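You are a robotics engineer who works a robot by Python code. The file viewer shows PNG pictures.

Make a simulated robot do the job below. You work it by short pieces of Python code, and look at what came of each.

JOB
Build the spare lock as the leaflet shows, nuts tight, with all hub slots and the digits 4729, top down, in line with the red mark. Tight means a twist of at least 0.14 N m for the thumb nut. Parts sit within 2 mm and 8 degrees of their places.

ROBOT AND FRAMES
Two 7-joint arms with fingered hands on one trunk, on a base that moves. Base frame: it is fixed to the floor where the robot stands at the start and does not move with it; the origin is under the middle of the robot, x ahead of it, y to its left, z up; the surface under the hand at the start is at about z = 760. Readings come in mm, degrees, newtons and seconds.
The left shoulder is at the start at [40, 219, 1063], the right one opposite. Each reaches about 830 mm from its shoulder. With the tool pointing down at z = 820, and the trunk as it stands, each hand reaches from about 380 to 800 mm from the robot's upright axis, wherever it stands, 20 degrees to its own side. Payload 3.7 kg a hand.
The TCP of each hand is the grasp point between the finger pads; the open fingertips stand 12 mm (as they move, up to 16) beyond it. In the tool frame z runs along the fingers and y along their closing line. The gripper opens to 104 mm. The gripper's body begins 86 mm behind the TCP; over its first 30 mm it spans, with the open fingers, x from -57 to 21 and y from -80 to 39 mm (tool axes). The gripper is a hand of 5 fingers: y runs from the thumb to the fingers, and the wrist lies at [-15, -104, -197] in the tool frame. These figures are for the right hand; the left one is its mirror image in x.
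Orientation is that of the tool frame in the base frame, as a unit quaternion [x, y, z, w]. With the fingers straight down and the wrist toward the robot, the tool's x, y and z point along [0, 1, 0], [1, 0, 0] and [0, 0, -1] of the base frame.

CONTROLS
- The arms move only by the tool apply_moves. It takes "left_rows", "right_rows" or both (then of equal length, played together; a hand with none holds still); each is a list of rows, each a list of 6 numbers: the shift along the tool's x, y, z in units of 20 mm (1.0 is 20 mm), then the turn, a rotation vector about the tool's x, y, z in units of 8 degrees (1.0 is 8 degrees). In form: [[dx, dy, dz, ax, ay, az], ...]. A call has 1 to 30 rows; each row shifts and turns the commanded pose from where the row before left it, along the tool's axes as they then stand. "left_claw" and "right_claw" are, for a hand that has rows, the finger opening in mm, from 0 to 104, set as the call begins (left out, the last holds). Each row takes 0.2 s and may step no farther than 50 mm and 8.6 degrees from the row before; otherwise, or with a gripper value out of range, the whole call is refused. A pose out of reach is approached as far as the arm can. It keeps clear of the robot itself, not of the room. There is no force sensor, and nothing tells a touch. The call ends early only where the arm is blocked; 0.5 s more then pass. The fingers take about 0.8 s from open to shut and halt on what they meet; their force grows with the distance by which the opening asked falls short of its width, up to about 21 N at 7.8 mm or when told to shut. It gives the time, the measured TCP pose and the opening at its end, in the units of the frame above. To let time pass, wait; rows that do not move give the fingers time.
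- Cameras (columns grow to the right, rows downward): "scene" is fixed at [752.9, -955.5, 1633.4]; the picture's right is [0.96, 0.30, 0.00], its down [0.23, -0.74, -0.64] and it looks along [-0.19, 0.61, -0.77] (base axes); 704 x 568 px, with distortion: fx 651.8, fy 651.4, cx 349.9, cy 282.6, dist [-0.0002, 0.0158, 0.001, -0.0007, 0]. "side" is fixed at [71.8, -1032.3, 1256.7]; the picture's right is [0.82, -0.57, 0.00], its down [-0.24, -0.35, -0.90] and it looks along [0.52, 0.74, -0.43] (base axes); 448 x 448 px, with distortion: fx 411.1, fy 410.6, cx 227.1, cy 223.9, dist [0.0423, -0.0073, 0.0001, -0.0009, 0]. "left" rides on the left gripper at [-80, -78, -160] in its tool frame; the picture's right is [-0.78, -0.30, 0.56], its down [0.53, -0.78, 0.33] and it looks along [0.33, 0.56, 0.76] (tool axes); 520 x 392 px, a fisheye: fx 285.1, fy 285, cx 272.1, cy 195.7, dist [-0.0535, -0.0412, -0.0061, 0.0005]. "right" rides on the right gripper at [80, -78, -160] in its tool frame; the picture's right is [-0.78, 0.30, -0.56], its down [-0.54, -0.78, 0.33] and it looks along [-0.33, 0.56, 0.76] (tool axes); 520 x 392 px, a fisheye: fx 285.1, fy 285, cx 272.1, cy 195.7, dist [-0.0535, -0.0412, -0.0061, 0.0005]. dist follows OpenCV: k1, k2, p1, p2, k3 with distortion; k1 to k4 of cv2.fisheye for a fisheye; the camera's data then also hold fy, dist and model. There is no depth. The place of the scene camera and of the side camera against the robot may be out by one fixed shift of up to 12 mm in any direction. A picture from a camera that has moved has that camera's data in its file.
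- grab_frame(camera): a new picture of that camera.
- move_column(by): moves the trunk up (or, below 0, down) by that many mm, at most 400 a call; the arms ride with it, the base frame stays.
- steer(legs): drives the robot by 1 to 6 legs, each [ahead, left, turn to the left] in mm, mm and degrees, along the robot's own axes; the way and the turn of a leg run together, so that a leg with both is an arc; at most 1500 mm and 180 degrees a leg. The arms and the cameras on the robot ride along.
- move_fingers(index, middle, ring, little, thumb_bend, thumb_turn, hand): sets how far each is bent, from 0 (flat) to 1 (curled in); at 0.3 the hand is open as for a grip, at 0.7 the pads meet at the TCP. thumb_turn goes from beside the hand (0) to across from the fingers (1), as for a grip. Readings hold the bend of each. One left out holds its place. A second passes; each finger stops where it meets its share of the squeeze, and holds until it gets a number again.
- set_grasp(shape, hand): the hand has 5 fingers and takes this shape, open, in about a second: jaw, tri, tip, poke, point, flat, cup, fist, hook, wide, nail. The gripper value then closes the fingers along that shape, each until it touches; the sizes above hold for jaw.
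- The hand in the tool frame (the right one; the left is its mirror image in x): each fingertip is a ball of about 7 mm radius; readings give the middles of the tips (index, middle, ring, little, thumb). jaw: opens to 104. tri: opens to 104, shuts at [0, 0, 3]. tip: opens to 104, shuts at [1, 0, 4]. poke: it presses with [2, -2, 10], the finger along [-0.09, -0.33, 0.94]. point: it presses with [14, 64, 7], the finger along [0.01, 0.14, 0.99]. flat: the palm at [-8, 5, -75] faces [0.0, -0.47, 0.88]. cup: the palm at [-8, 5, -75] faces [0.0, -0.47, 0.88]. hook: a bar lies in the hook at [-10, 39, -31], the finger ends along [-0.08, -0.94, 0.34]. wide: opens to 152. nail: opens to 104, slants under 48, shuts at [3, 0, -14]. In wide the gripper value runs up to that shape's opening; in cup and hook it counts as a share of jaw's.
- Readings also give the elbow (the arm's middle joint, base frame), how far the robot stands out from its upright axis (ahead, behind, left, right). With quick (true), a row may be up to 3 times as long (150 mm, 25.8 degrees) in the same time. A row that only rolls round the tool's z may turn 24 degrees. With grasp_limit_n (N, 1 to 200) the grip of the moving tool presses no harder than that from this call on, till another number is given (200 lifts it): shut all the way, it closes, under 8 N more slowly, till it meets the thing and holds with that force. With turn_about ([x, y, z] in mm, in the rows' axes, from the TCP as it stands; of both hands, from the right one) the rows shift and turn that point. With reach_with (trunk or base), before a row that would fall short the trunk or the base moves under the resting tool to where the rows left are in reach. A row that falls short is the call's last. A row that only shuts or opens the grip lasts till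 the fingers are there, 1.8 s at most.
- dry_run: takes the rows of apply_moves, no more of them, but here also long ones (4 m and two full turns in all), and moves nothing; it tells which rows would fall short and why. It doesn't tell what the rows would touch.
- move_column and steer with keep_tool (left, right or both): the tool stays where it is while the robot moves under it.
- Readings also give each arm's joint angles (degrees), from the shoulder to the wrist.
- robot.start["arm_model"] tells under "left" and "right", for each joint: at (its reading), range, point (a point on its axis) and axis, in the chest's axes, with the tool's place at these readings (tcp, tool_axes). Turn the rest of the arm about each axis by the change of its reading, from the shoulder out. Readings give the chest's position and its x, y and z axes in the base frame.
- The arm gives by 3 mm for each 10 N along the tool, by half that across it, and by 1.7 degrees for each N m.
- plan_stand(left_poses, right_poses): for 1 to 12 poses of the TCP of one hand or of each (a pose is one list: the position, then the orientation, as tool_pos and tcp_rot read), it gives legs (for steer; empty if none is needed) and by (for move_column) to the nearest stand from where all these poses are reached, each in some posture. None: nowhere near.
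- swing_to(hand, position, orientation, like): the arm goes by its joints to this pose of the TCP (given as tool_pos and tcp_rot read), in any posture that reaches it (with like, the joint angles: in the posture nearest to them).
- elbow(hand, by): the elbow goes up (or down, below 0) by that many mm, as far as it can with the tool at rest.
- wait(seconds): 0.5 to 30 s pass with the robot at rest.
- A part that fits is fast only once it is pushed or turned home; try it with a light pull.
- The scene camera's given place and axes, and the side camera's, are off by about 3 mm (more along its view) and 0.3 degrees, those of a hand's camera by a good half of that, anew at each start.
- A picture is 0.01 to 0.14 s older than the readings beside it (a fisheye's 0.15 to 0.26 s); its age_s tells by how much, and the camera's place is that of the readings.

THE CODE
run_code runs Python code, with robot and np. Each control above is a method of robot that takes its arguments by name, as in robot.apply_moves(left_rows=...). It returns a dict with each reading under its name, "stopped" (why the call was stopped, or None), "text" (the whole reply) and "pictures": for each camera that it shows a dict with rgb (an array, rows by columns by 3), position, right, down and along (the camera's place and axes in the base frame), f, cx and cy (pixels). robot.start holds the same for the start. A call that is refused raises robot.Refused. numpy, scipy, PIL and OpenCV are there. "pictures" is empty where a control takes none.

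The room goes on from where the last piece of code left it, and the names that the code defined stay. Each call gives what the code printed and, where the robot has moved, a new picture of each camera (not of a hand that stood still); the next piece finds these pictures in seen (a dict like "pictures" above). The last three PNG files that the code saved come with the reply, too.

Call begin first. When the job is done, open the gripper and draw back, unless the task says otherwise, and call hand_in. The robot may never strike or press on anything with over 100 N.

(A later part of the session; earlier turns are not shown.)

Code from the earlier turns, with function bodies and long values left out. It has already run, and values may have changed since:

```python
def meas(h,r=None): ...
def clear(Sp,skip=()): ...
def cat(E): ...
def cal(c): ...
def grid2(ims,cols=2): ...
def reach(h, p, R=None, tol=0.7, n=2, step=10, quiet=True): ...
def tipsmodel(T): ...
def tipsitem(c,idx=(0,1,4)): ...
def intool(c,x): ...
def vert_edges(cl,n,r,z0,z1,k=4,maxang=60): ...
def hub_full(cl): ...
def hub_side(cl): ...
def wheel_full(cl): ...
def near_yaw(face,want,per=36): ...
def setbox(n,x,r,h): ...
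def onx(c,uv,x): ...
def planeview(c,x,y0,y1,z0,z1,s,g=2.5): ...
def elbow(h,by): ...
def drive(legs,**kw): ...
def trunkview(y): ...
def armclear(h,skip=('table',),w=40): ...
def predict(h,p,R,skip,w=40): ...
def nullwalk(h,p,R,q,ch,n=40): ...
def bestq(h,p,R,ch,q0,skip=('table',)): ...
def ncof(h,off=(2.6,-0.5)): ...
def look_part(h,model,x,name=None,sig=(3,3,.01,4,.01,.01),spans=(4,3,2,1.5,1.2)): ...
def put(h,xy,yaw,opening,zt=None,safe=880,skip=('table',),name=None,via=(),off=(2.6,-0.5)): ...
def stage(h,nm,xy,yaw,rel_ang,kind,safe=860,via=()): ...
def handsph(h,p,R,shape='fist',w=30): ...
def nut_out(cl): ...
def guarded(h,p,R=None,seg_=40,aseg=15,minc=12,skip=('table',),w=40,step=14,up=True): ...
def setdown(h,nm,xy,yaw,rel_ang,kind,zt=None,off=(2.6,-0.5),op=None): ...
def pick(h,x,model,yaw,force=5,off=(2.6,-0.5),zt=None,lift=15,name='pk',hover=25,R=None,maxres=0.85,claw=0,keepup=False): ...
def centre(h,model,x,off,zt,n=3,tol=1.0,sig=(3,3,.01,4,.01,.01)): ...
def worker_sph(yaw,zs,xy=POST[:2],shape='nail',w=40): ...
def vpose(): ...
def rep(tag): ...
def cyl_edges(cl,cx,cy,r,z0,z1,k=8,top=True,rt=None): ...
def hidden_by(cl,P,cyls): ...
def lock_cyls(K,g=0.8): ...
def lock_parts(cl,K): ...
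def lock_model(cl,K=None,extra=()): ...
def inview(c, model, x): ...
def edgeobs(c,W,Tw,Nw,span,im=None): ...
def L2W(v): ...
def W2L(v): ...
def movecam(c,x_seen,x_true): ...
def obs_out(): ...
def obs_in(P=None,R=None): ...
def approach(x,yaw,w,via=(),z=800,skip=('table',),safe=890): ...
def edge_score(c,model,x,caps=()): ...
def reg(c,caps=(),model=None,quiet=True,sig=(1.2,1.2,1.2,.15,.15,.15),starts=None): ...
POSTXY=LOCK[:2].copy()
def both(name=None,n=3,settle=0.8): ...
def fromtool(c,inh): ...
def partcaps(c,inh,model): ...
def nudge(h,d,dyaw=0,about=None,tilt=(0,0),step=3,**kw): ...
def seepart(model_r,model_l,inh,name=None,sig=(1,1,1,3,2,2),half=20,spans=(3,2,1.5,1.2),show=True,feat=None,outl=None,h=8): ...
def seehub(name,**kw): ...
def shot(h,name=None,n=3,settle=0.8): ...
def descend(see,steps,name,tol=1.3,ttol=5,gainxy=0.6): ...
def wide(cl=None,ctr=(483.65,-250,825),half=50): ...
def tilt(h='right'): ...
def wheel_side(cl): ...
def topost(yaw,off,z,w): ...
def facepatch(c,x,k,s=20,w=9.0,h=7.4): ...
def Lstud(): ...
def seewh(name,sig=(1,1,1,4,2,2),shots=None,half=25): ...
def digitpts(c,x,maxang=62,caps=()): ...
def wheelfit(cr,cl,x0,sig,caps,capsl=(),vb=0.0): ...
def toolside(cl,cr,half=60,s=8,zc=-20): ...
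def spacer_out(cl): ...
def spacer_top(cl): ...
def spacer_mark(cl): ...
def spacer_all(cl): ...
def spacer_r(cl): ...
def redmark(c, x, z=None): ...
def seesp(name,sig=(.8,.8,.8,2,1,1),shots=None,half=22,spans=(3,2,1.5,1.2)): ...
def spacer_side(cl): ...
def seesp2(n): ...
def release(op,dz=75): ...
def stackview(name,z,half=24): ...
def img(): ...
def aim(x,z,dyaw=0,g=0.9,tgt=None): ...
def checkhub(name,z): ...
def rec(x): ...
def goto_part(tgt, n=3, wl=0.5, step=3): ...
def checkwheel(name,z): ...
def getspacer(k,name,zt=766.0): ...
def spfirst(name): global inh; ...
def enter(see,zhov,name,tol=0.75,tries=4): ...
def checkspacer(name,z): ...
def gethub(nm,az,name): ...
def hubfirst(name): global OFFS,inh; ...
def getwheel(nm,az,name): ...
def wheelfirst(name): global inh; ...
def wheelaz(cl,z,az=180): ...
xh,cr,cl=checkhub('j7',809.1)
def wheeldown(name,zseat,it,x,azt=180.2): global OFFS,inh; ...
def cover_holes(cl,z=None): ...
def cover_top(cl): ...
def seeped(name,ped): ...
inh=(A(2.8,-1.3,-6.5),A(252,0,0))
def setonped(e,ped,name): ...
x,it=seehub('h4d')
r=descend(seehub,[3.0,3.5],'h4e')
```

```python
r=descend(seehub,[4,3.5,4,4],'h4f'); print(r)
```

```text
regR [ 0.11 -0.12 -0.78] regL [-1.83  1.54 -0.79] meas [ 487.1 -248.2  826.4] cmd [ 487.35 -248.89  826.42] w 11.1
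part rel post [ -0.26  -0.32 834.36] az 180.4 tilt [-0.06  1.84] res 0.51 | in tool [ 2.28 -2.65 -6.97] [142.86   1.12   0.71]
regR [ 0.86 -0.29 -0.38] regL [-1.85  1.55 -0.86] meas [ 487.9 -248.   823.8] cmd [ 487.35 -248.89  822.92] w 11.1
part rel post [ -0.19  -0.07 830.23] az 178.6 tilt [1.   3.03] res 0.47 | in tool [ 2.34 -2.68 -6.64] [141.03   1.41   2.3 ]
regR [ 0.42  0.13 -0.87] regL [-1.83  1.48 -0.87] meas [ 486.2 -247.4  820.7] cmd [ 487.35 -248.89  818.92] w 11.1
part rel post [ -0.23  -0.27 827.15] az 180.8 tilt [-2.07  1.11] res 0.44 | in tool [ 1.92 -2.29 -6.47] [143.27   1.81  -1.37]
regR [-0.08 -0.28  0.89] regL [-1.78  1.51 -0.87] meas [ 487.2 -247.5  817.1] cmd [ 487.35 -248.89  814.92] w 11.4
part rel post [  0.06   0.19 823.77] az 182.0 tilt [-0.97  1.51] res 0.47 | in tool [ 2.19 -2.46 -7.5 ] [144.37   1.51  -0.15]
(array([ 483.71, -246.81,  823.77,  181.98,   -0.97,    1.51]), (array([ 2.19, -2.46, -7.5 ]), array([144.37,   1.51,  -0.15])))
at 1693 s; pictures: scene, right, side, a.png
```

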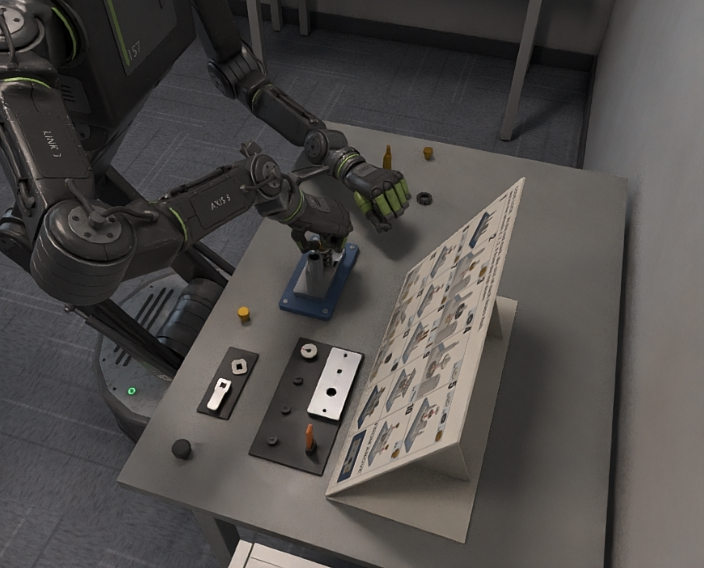

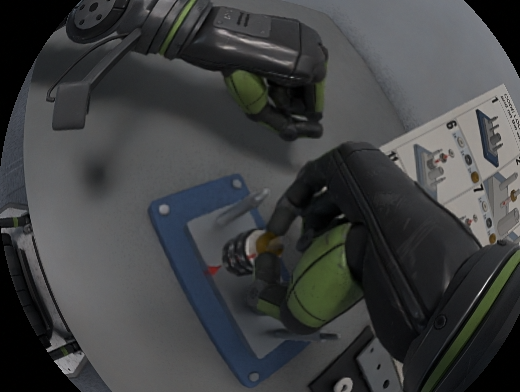

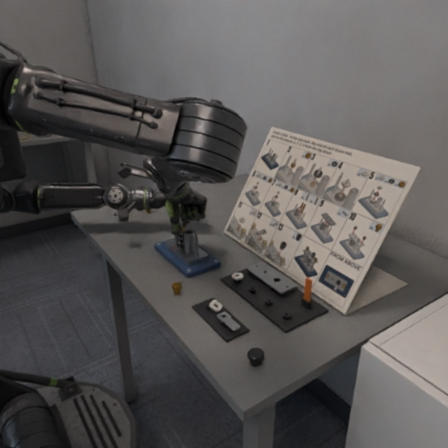

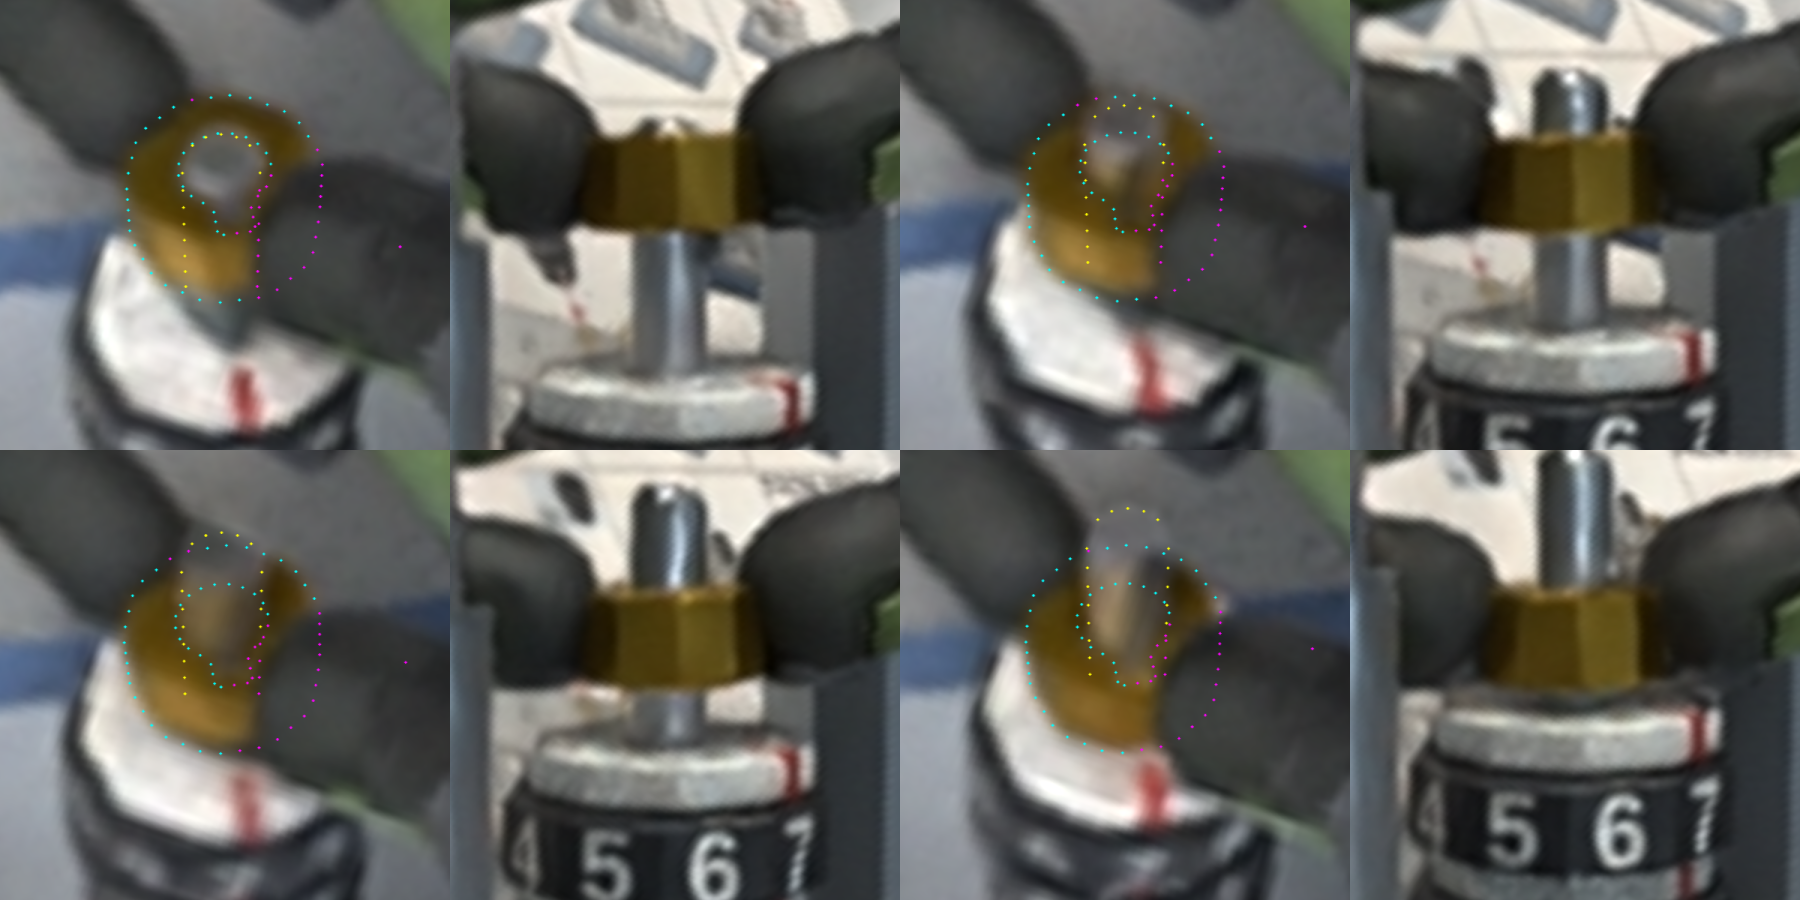

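```python
print(clear('right',*meas('right')) if False else '')
nudge('right',[0,0,-0.8],-1.5,about=inh[0])
x,it=seehub('h4g')
```

```text
regR [-0.35  0.72 -0.26] regL [-1.6   1.4  -0.85] meas [ 485.7 -246.6  815.7] cmd [ 487.33 -248.98  814.12] w 11.4
part rel post [  1.52   0.03 821.31] az 179.1 tilt [-0.69 -1.75] res 0.51 | in tool [ 1.   -1.   -5.39] [142.98  -1.55  -1.56]
at 1695 s; pictures: scene, side, a.png
```

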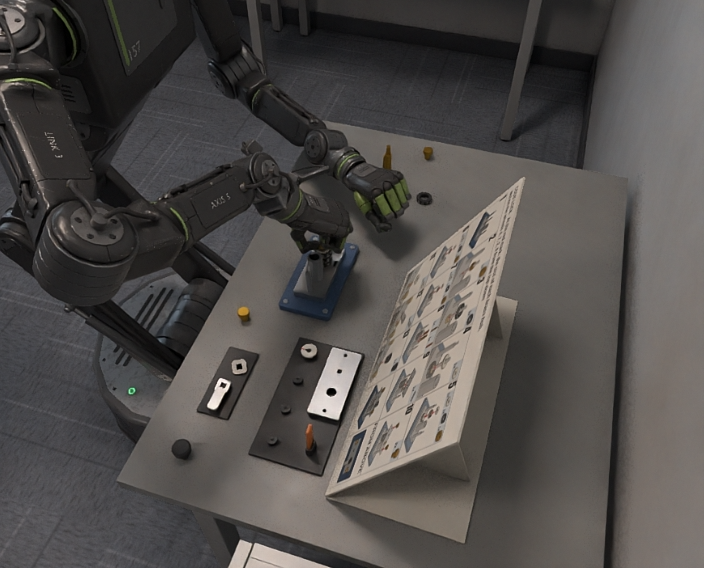

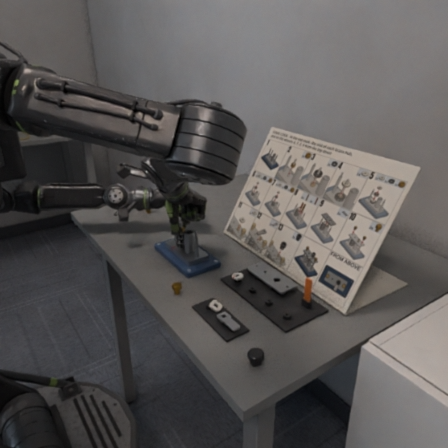

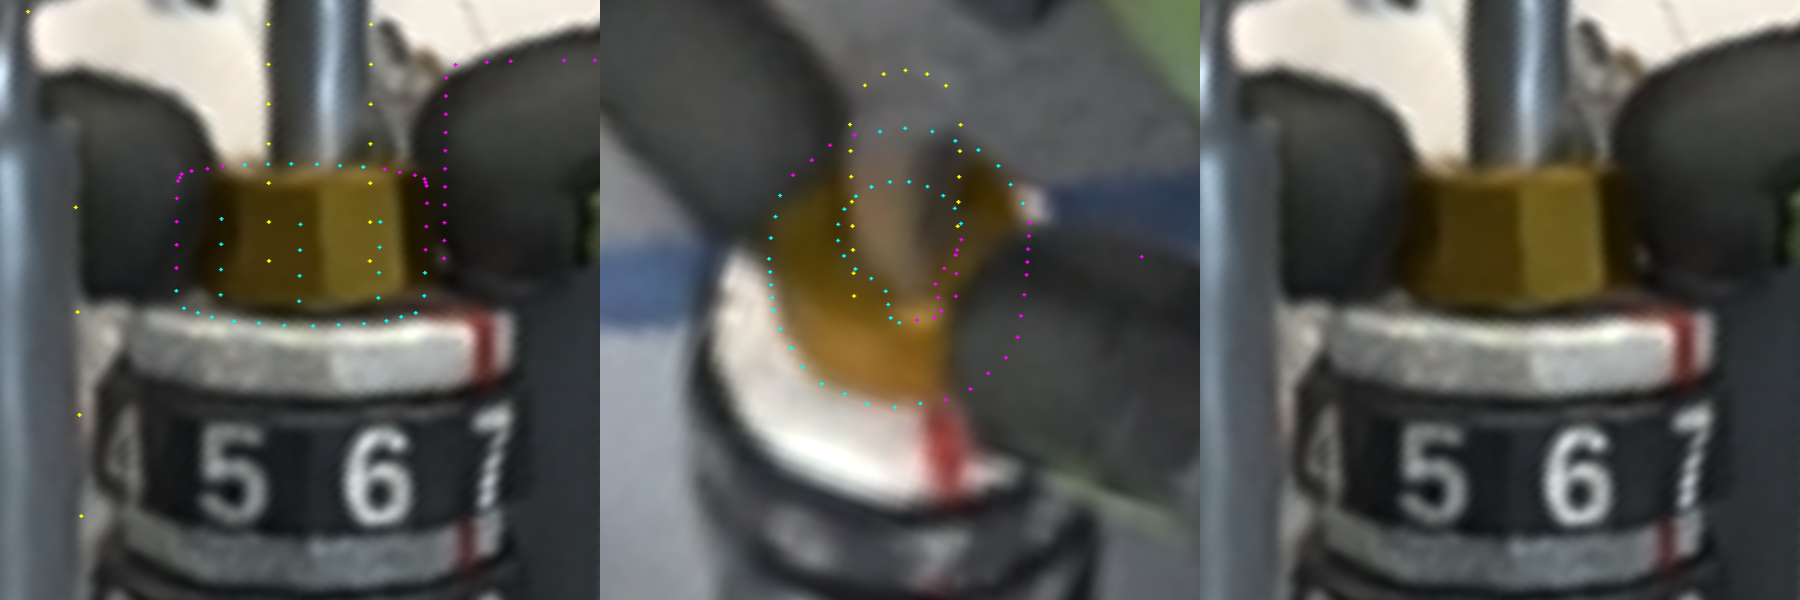

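```python
release(21,50)
r=checkhub('h4h',821.2); print(r, xh)
```

```text
fit [ 483.94 -246.71  821.65  181.07    0.     -0.  ] sd [0.11 0.09 0.07 1.47 0.01 0.01] res 0.52 n [42, 41]
(array([ 483.94, -246.71,  821.65,  181.07,    0.  ,   -0.  ]), {'position': array([ 380.82, -227.39, 1022.69]), 'right': array([ 0.69, -0.46,  0.56]), 'down': array([-0.32, -0.89, -0.33]), 'along': array([ 0.65,  0.05, -0.76]), 'f': 285.1, 'cx': 272.1, 'cy': 195.7, 'fy': 285.0, 'dist': array([-0.05, -0.04, -0.01,  0.  ]), 'model': 'fisheye', 'age_s': 0.206, 'rgb': array([[[0.4, 0.6, 0. ],
        [0.2, 0. , 0.2],
        [0.6, 0.6, 0.2],
        ...,
        [0. , 0.4, 0.4],
        [0.4, 0.2, 0.2],
        [0.4, 0.2, 0. ]],

       [[0. , 0. , 0.2],
        [0.4, 0.2, 0.6],
        [0. , 0. , 0.2],
        ...,
        [0.6, 0.6, 0.6],
        [0.4, 0.2, 0.4],
        [0.4, 0.2, 0.2]],

       [[0.2, 0.2, 0.4],
        [0. , 0. , 0. ],
        [0. , 0. , 0.2],
        ...,
        [0. , 0. , 0.2],
        [0. , 0. , 0. ],
        [0.4, 0.4, 0.6]],

       ...,

       [[0.6, 0.6, 0.4],
        [0.8, 0.8, 0.6],
        [0.4, 0.2, 0.2],
        ...,
        [0.2, 0.2, 0.4],
        [0. , 0. , 0. ],
        [0.4, 0.6, 0.4]],

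       [[0.4, 0.8, 0.4],
        [0.4, 0.4, 0.4],
        [0.4, 0.6, 0. ],
        ...,
        [0.4, 0.2, 0.4],
        [0.2, 0.4, 0.6],
        [0.2, 0.2, 0.2]],

       [[0.4, 1. , 0.8],
        [0.2, 0.4, 0.4],
        [0.8, 0.8, 0.4],
        ...,
        [0.4, 0.2, 0.2],
        [0.6, 0.2, 0.4],
        [1. , 0.6, 0.6]]], shape=(392, 520, 3), dtype=float32), 'hand': 'right', 'tips': array([[  2.9,  18. , -13.6],
       [ -8.6,  -4. , -47.6],
       [-25.2,  -7. , -54.7],
       [-37.3,  -8.1, -61.8],
       [  2.9, -17.6, -15.5]]), 'shape': 'nail', 'tool': (array([ 486.68, -246.69,  865.41]), array([[-0.59,  0.81, -0.  ],
       [ 0.81,  0.59, -0.01],
       [-0.  , -0.01, -1.  ]])), 'caps': [(array([ 483.65, -247.  ,  830.2 ]), array([ 483.65, -247.  ,  841.  ]), 3.2)]}, {'position': array([ 405.89, -136.31,  844.71]), 'right': array([-0.22, -0.75, -0.62]), 'down': array([ 0.12,  0.61, -0.78]), 'along': array([ 0.97, -0.25, -0.05]), 'f': 285.1, 'cx': 272.1, 'cy': 195.7, 'fy': 285.0, 'dist': array([-0.05, -0.04, -0.01,  0.  ]), 'model': 'fisheye', 'age_s': 0.207, 'rgb': array([[[0.6, 0.8, 0. ],
        [0.6, 1. , 0.6],
        [0.6, 0.4, 0.2],
        ...,
        [0.2, 0. , 0. ],
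        [0.2, 0. , 0. ],
        [0.2, 0.4, 0. ]],

       [[0.2, 0.4, 0.2],
        [0. , 0.4, 0. ],
        [0.2, 0.2, 0.4],
        ...,
        [0. , 0.4, 0.2],
        [0.2, 0.6, 0.2],
        [0.2, 0.2, 0. ]],

       [[0.8, 0.4, 0.2],
        [0.8, 0.2, 0.8],
        [0.6, 0.4, 0.2],
        ...,
        [0. , 0.2, 0.2],
        [0.2, 0.4, 0.4],
        [0. , 0. , 0.2]],

       ...,

       [[0.8, 0.4, 0.4],
        [0.2, 0. , 0.2],
        [0.2, 0. , 0.6],
        ...,
        [0.2, 0.2, 0.2],
        [0.6, 0.4, 0.2],
        [0. , 0. , 0. ]],

       [[0.2, 0. , 0. ],
        [0.2, 0.2, 0.4],
        [0.4, 0.4, 0.4],
        ...,
        [0.2, 0. , 0.4],
        [0. , 0.2, 0.2],
        [0.4, 0.4, 0.6]],

       [[0.2, 0.2, 0.4],
        [0.2, 0. , 0. ],
        [0.2, 0. , 0. ],
        ...,
        [0.4, 0. , 0.2],
        [0. , 0.2, 0.2],
        [0. , 0.2, 0.6]]], shape=(392, 520, 3), dtype=float32), 'hand': 'left', 'tips': array([[ -6.2,  -4.4, -56.9],
       [ 10.4,  -7.5, -57.9],
       [ 25.3,  -9.8, -63.1],
       [ 36.2, -10.1, -66.7],
       [-18.6,  18. , -19.7]]), 'shape': 'fist', 'tool': (array([ 594.46, -164.26,  806.28]), array([[ 0.56,  0.51,  0.65],
       [ 0.83, -0.39, -0.4 ],
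       [ 0.05,  0.77, -0.64]])), 'caps': [(array([ 483.65, -247.  ,  830.2 ]), array([ 483.65, -247.  ,  841.  ]), 3.2), (array([ 483.91, -217.  ,  786.4 ]), array([ 483.91, -217.  ,  835.4 ]), 4.4), (array([ 483.91, -217.  ,  835.4 ]), array([ 483.91, -217.  ,  847.4 ]), 2.2)]}) [ 484.27 -247.1   809.23  182.73   -0.     -0.  ]
at 1700 s; pictures: scene, right, side, a.png
```

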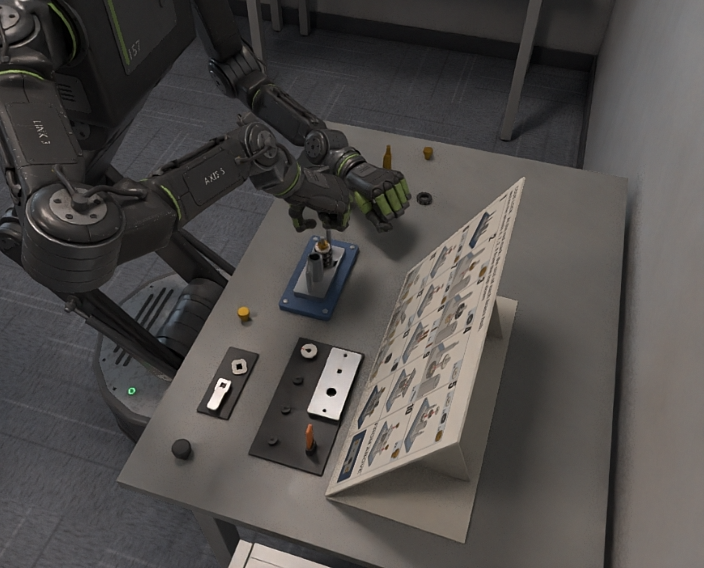

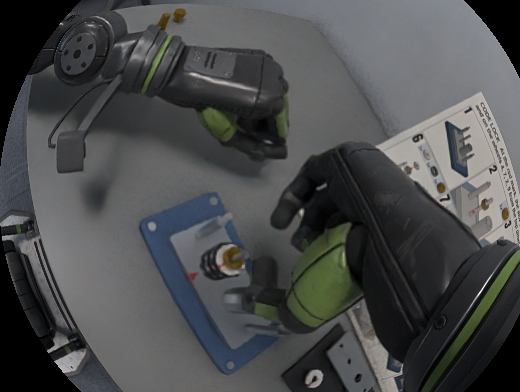

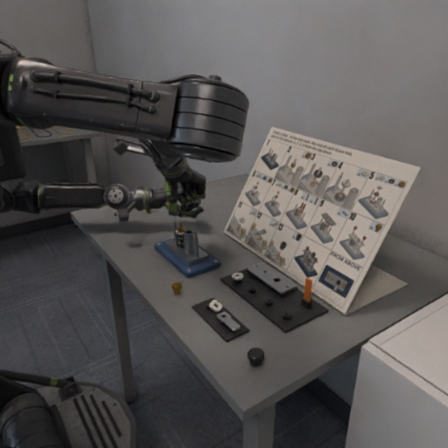

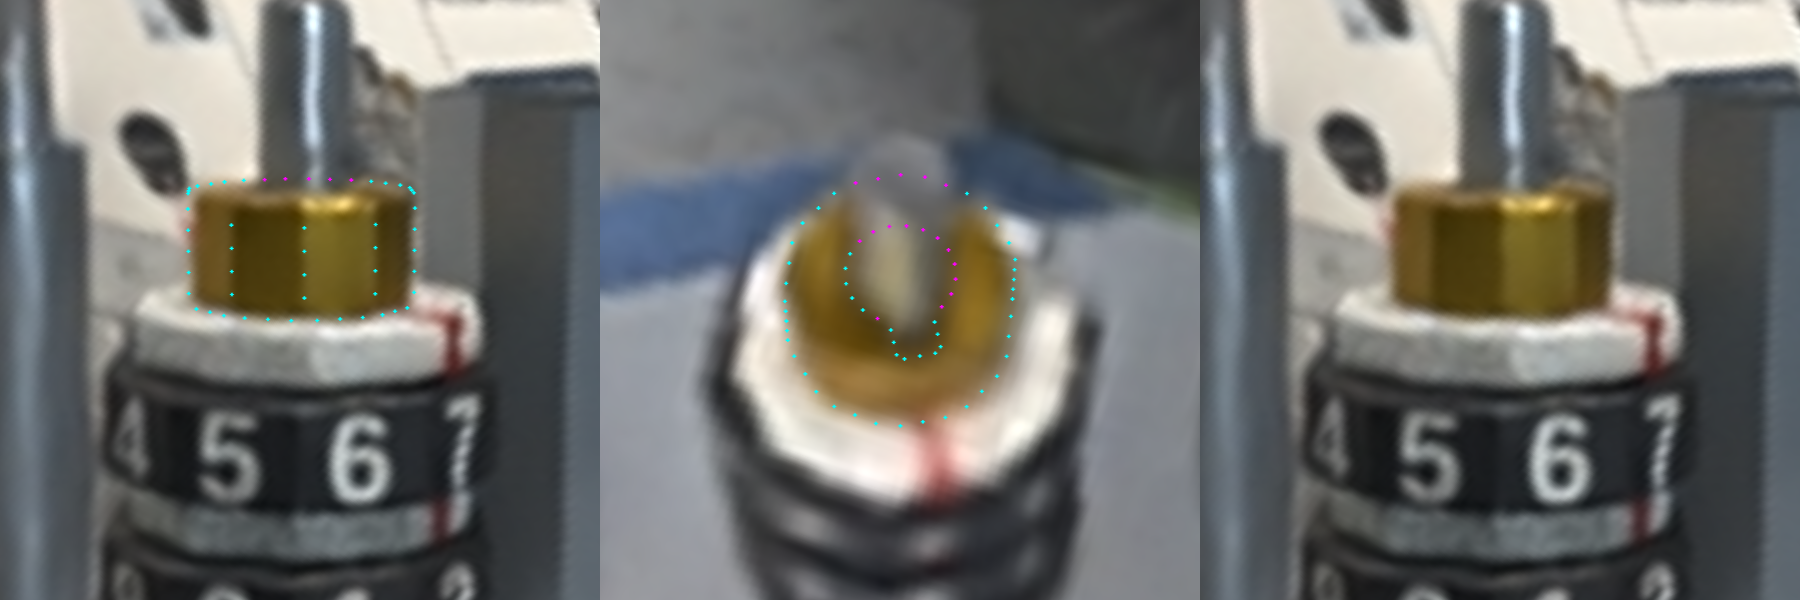

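```python
xh=r[0].copy(); print(xh)
r=getwheel('whB',197,'w4')
```

```text
[ 483.94 -246.71  821.65  181.07    0.     -0.  ]
clear 30 whB, gap 224; every row is in reach
right at [611.  -23.1 788.1] err [-0.54 -1.46 -1.9 ] [-0.36  0.36 -0.12] w 38.4 t 1709.8
(np.float64(28.006303119870473), 'whB')
fit [612.19 -21.1  760.   196.3   -0.    -0.  ] sd [0.09 0.07 0.01 1.21 0.01 0.01] res 0.51 n [81]
fit [612.04 -20.33 760.   198.06  -0.    -0.  ] sd [0.09 0.06 0.01 1.27 0.01 0.01] res 0.56 n [77]
fit [612.05 -20.58 760.   196.11  -0.    -0.  ] sd [0.09 0.07 0.01 1.35 0.01 0.01] res 0.51 n [73]
fit [611.71 -20.83 760.   197.46  -0.    -0.  ] sd [0.09 0.07 0.01 1.29 0.01 0.01] res 0.54 n [74]
fit [611.85 -20.96 760.   199.39  -0.    -0.  ] sd [0.09 0.07 0.01 1.37 0.01 0.01] res 0.53 n [76]
last miss (tool) [-0.22 -0.12  0.  ] yaw 53.220934966308675 part 199.3917945887945
right at [614.9 -21.6 753.9] err [-0.07  1.39  1.72] [-0.25  0.33 -0.2 ] w 31.3 t 1719.0
width 23.4 [  3.5  18.6 -11.9   3.3 -19.7 -15. ]
at 1722 s; pictures: scene, right, left, side, a.png, b.png
```

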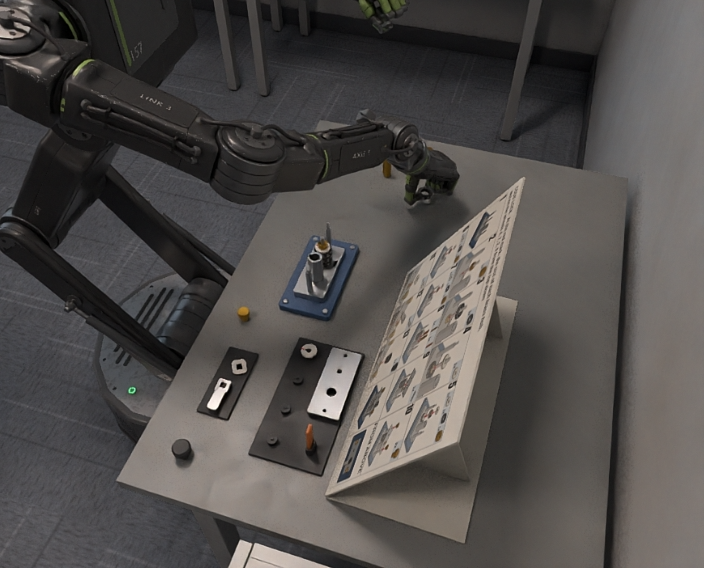

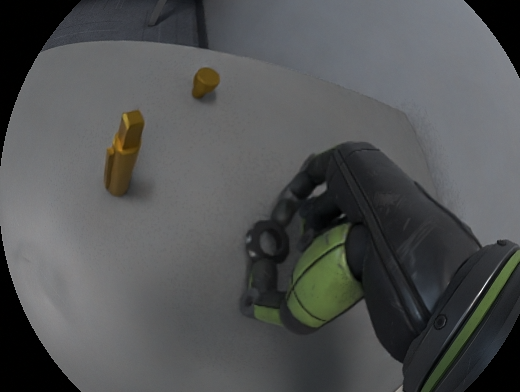

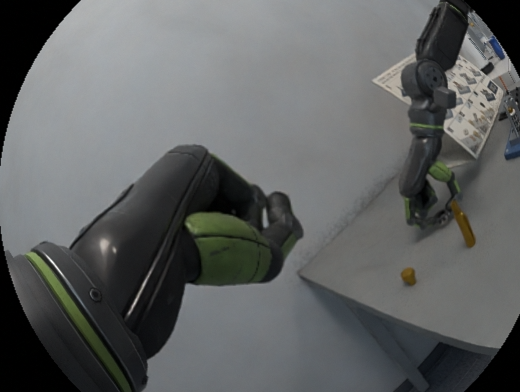

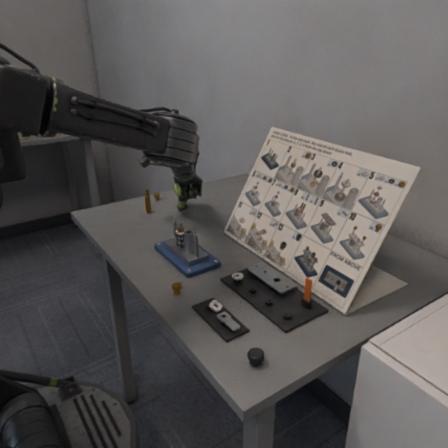

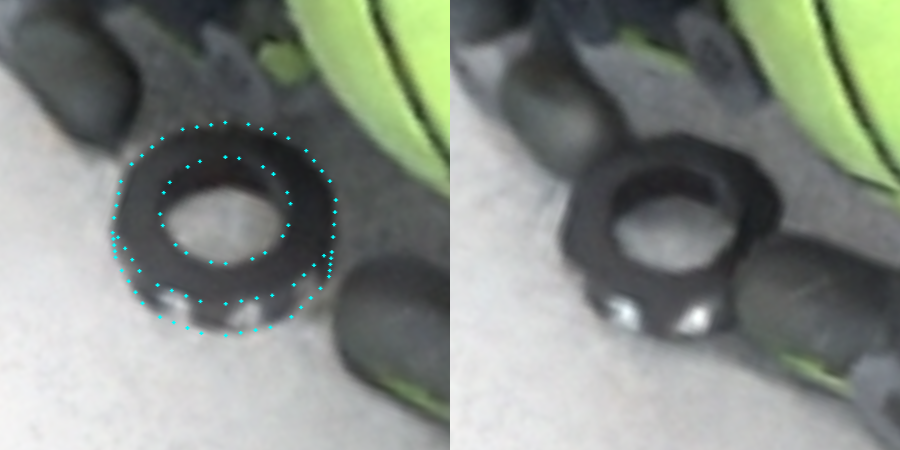

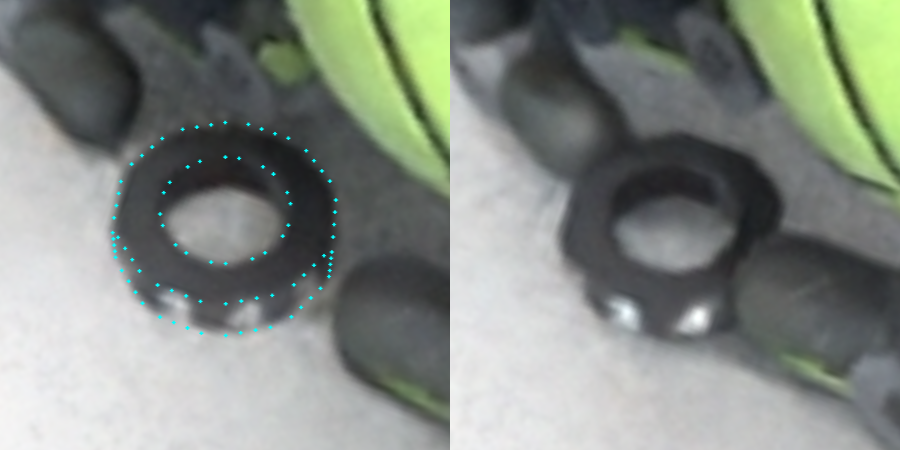

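```python
x,it=wheelfirst('w4a')
```

```text
clear 47 lock, gap 225; every row is in reach
right at [ 487.1 -248.   885.8] err [-0.15  1.3   0.8 ] [-0.05  0.15  0.22] w 24.3 t 1726.5
digits [(-3, -0.08, -0.05), (-2, 0.05, 0.05), (-1, 0.03, 0.05), (0, -0.25, -0.1)]
regR [-0.65 -0.38  1.1 ] regL [-0.76  1.15 -1.85] meas [ 487.2 -251.4  850.7] cmd [ 487.05 -250.75  849.44] w 24.1
part rel post [ -0.57  -1.43 856.59] az 178.8 tilt [ 0.28 -2.03] res 0.54 | in tool [ 3.91 -1.6  -7.3 ] [142.1   -2.12  -1.16]
at 1736 s; pictures: scene, right, left, side, a.png
```

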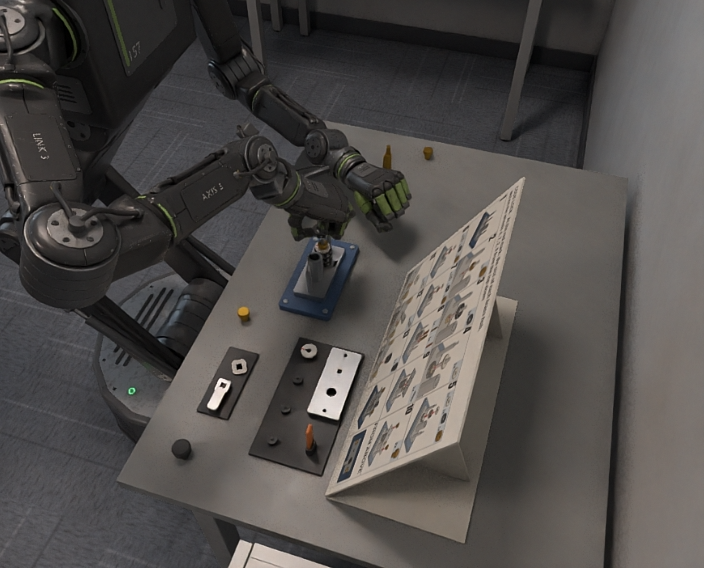

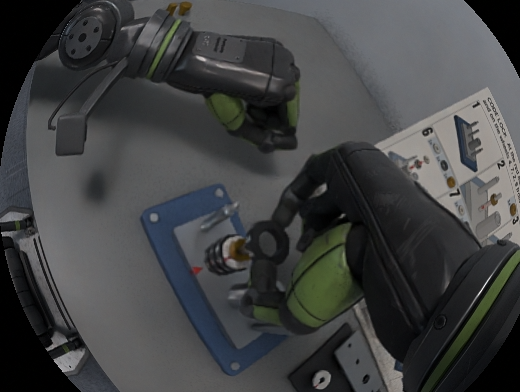

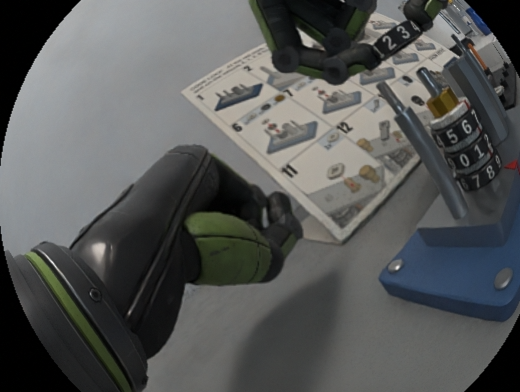

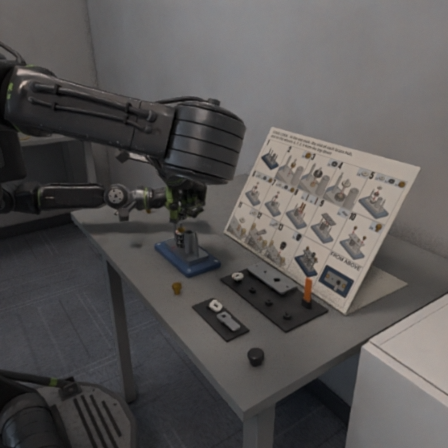

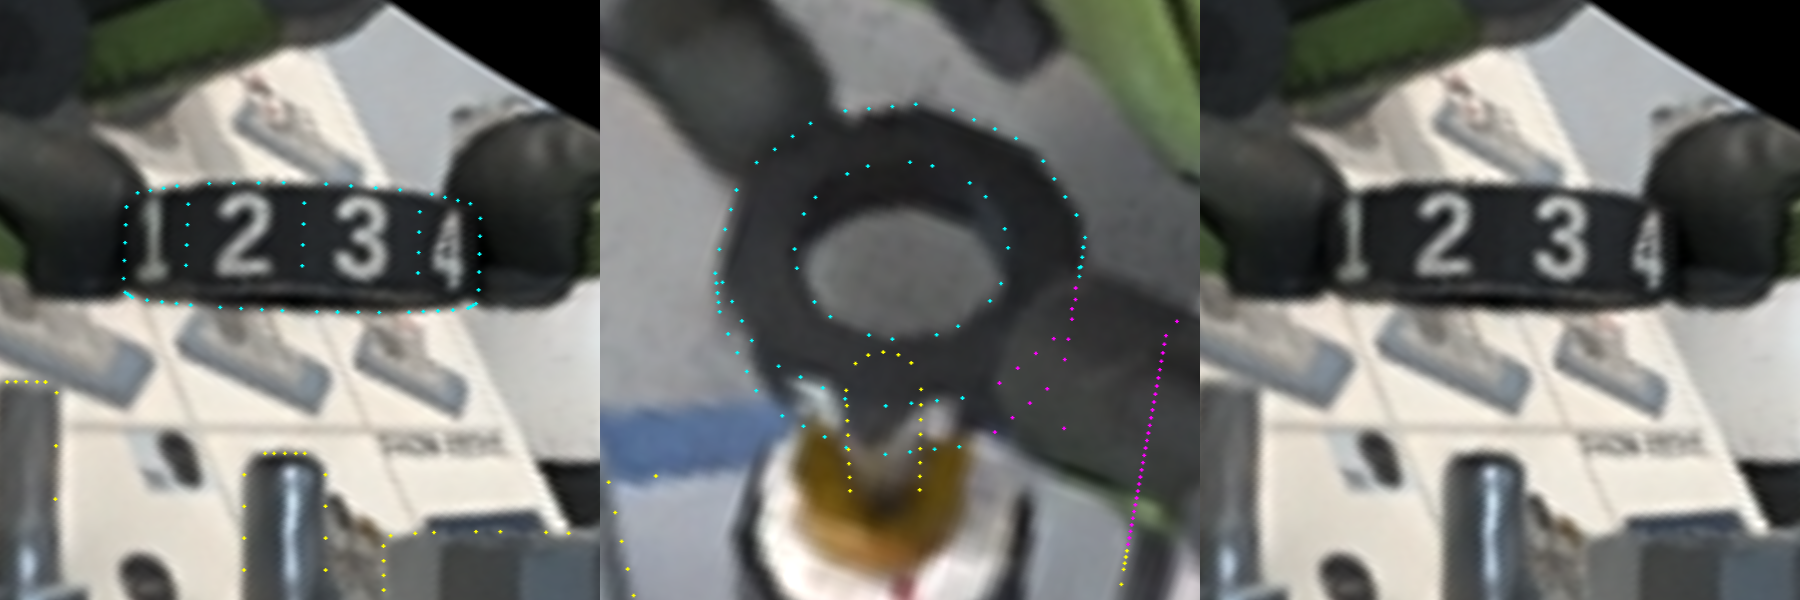

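```python
r=wheeldown('w4b',821.4,it,x)
print(r[0] if r is not None else None)
```

```text
digits [(-3, 0.0, -0.03), (-2, 0.03, -0.05), (-1, 0.03, 0.0), (0, -0.22, 0.0)]
regR [ 0.15 -0.62 -0.08] regL [-1.19  1.47 -1.57] meas [ 487.9 -249.6  832.2] cmd [ 487.42 -249.59  831.75] w 23.9
part rel post [  0.79   0.19 838.81] az 181.7 tilt [ 0.05 -0.27] res 0.45 | in tool [ 3.37 -1.3  -6.61] [143.64  -2.04  -1.01]
digits [(-3, 0.2, -0.1), (-2, 0.05, 0.02), (-1, -0.03, 0.05), (0, -0.47, -0.05)]
regR [-0.61  0.03  0.34] regL [-1.24  1.5  -1.69] meas [ 486.2 -247.8  828.1] cmd [ 486.78 -249.64  827.95] w 23.9
part rel post [ -0.18   1.45 835.71] az 181.2 tilt [0.41 0.24] res 0.61 | in tool [ 3.9  -1.69 -7.51] [143.16  -1.8   -0.33]
digits [(-3, 0.2, -0.03), (-2, -0.05, 0.02), (-1, -0.03, -0.08)]
regR [-0.46 -0.66  0.58] regL [-1.06  1.44 -1.65] meas [ 486.8 -248.3  824.2] cmd [ 487.03 -250.65  823.9 ] w 23.7
part rel post [  0.71  -0.8  830.97] az 186.2 tilt [0.15 0.06] res 0.56 | in tool [ 2.41 -1.37 -5.98] [148.15  -1.81  -0.61]
digits [(-3, -0.08, 0.02), (-2, 0.08, -0.12), (-1, -0.05, 0.02), (0, -0.62, 0.0)]
regR [ 0.11 -0.46 -0.17] regL [-1.17  1.46 -1.64] meas [ 487.3 -249.2  824.2] cmd [ 486.61 -249.89  825.03] w 23.7
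part rel post [ -0.72   0.23 832.3 ] az 181.2 tilt [ 0.56 -0.03] res 0.49 | in tool [ 3.69 -1.57 -7.02] [143.08  -2.13  -0.37]
digits [(-3, -0.08, 0.08), (-2, 0.03, -0.12), (-1, -0.03, 0.05), (0, -0.67, -0.03)]
regR [ 0.1  -0.47 -0.11] regL [-1.16  1.46 -1.64] meas [ 487.3 -249.2  824.2] cmd [ 487.27 -250.08  824.19] w 23.7
part rel post [ -0.76   0.23 832.29] az 181.1 tilt [0.49 0.12] res 0.50 | in tool [ 3.69 -1.63 -7.07] [142.99  -1.99  -0.31]
digits [(-3, -0.03, -0.03), (-2, 0.0, -0.03), (-1, -0.03, 0.02)]
regR [ 0.2  -0.55 -0.25] regL [-1.22  1.5  -1.6 ] meas [ 487.9 -248.8  824.2] cmd [ 487.82 -250.07  824.37] w 23.9
part rel post [ -0.25   0.89 832.01] az 182.1 tilt [0.65 0.65] res 0.50 | in tool [ 3.73 -1.48 -6.71] [143.93  -1.68   0.21]
[ 483.4  -246.11  832.01  182.07    0.65    0.65]
at 1748 s; pictures: scene, right, side, a.png
```

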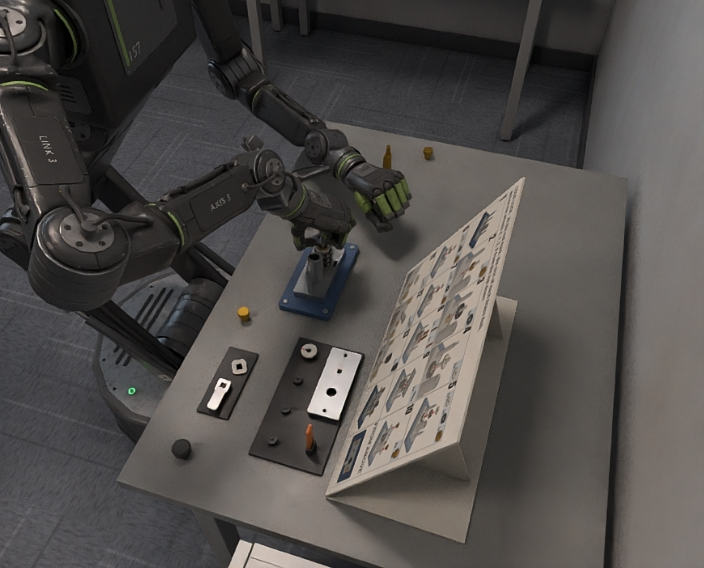

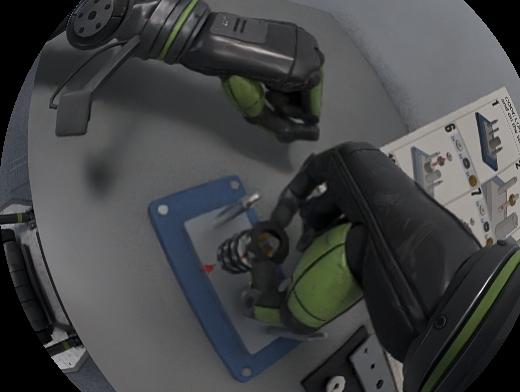

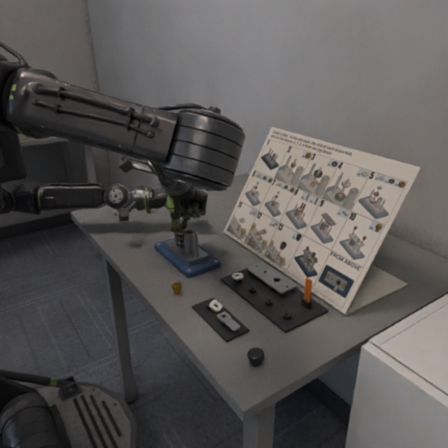

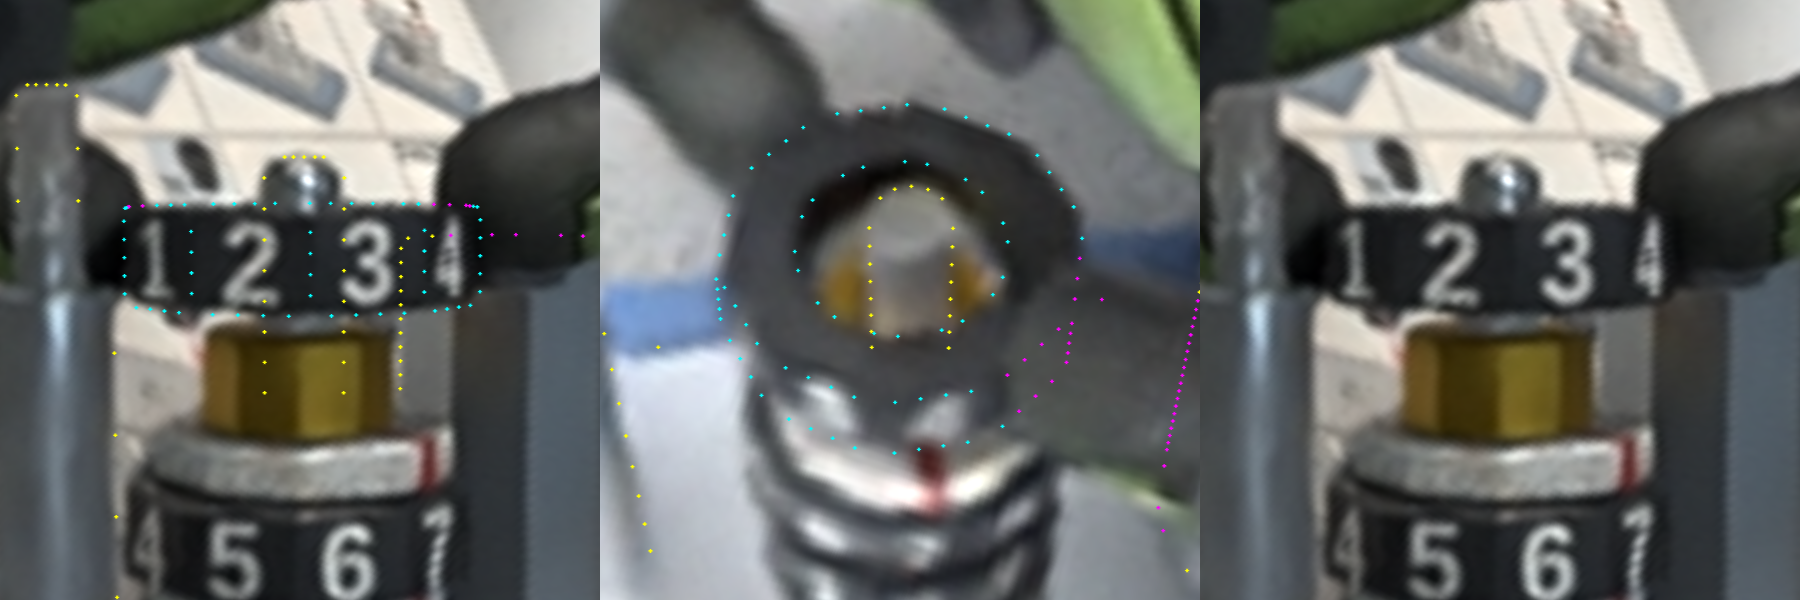

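```python
nudge('right',[0.3,-0.5,-0.3],-1.0,about=inh[0])
x,it=seewh('w4c',sig=(0.8,0.8,0.8,2,2,2))
```

```text
digits [(-3, -0.08, 0.02), (-2, 0.05, 0.0), (-1, 0.03, -0.1), (0, -0.28, 0.12)]
regR [-0.38 -0.71  0.41] regL [-1.19  1.49 -1.64] meas [ 487.1 -249.8  826.1] cmd [ 488.08 -250.63  824.07] w 23.9
part rel post [  0.69   0.36 831.99] az 181.4 tilt [0.67 0.91] res 0.57 | in tool [ 3.71 -1.4  -6.75] [144.41  -1.46   0.27]
at 1750 s; pictures: scene, side, a.png
```

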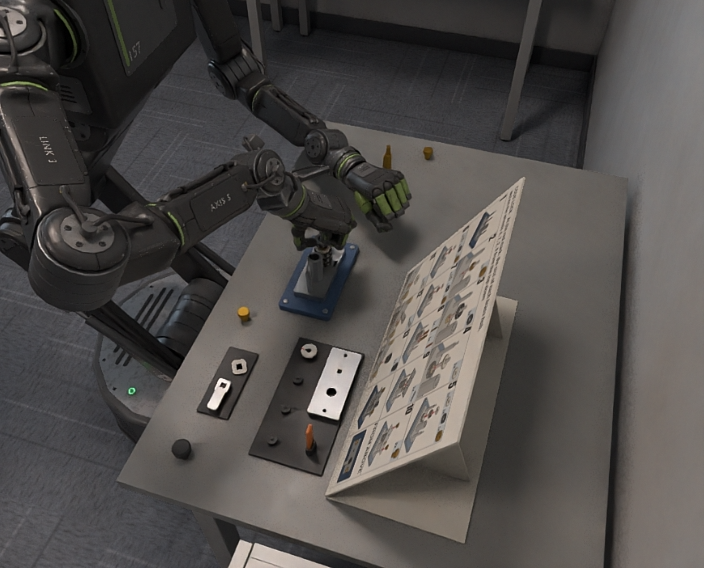

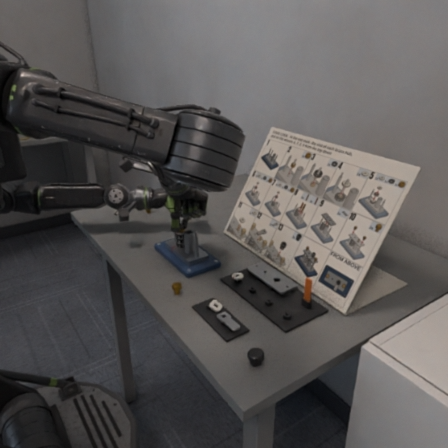

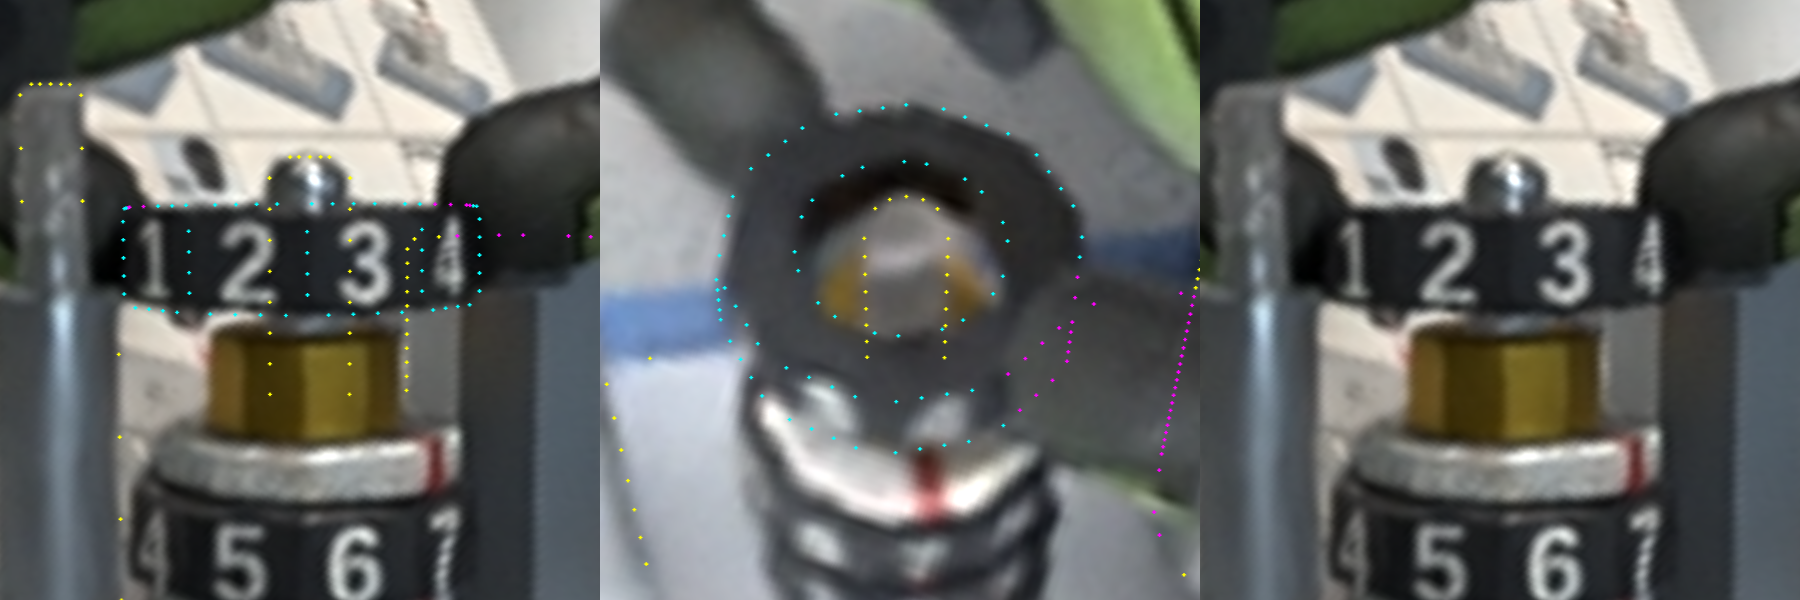

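```python
nudge('right',[-0.3,0,-3.5],step=1.5)
x,it=seewh('w4d',sig=(0.8,0.8,0.8,2,2,2)); i1=img()
```

```text
digits [(-3, -0.17, -0.03), (-2, 0.12, 0.0), (-1, -0.05, 0.0), (0, -0.55, 0.05)]
regR [ 0.41 -0.47  0.06] regL [-1.14  1.43 -1.63] meas [ 487.5 -250.8  821.5] cmd [ 487.78 -250.63  820.57] w 23.9
part rel post [  0.12  -0.91 828.69] az 180.8 tilt [2.45 2.29] res 0.47 | in tool [ 4.   -1.44 -6.86] [143.85  -1.52   2.52]
at 1752 s; pictures: scene, right, side, a.png
```

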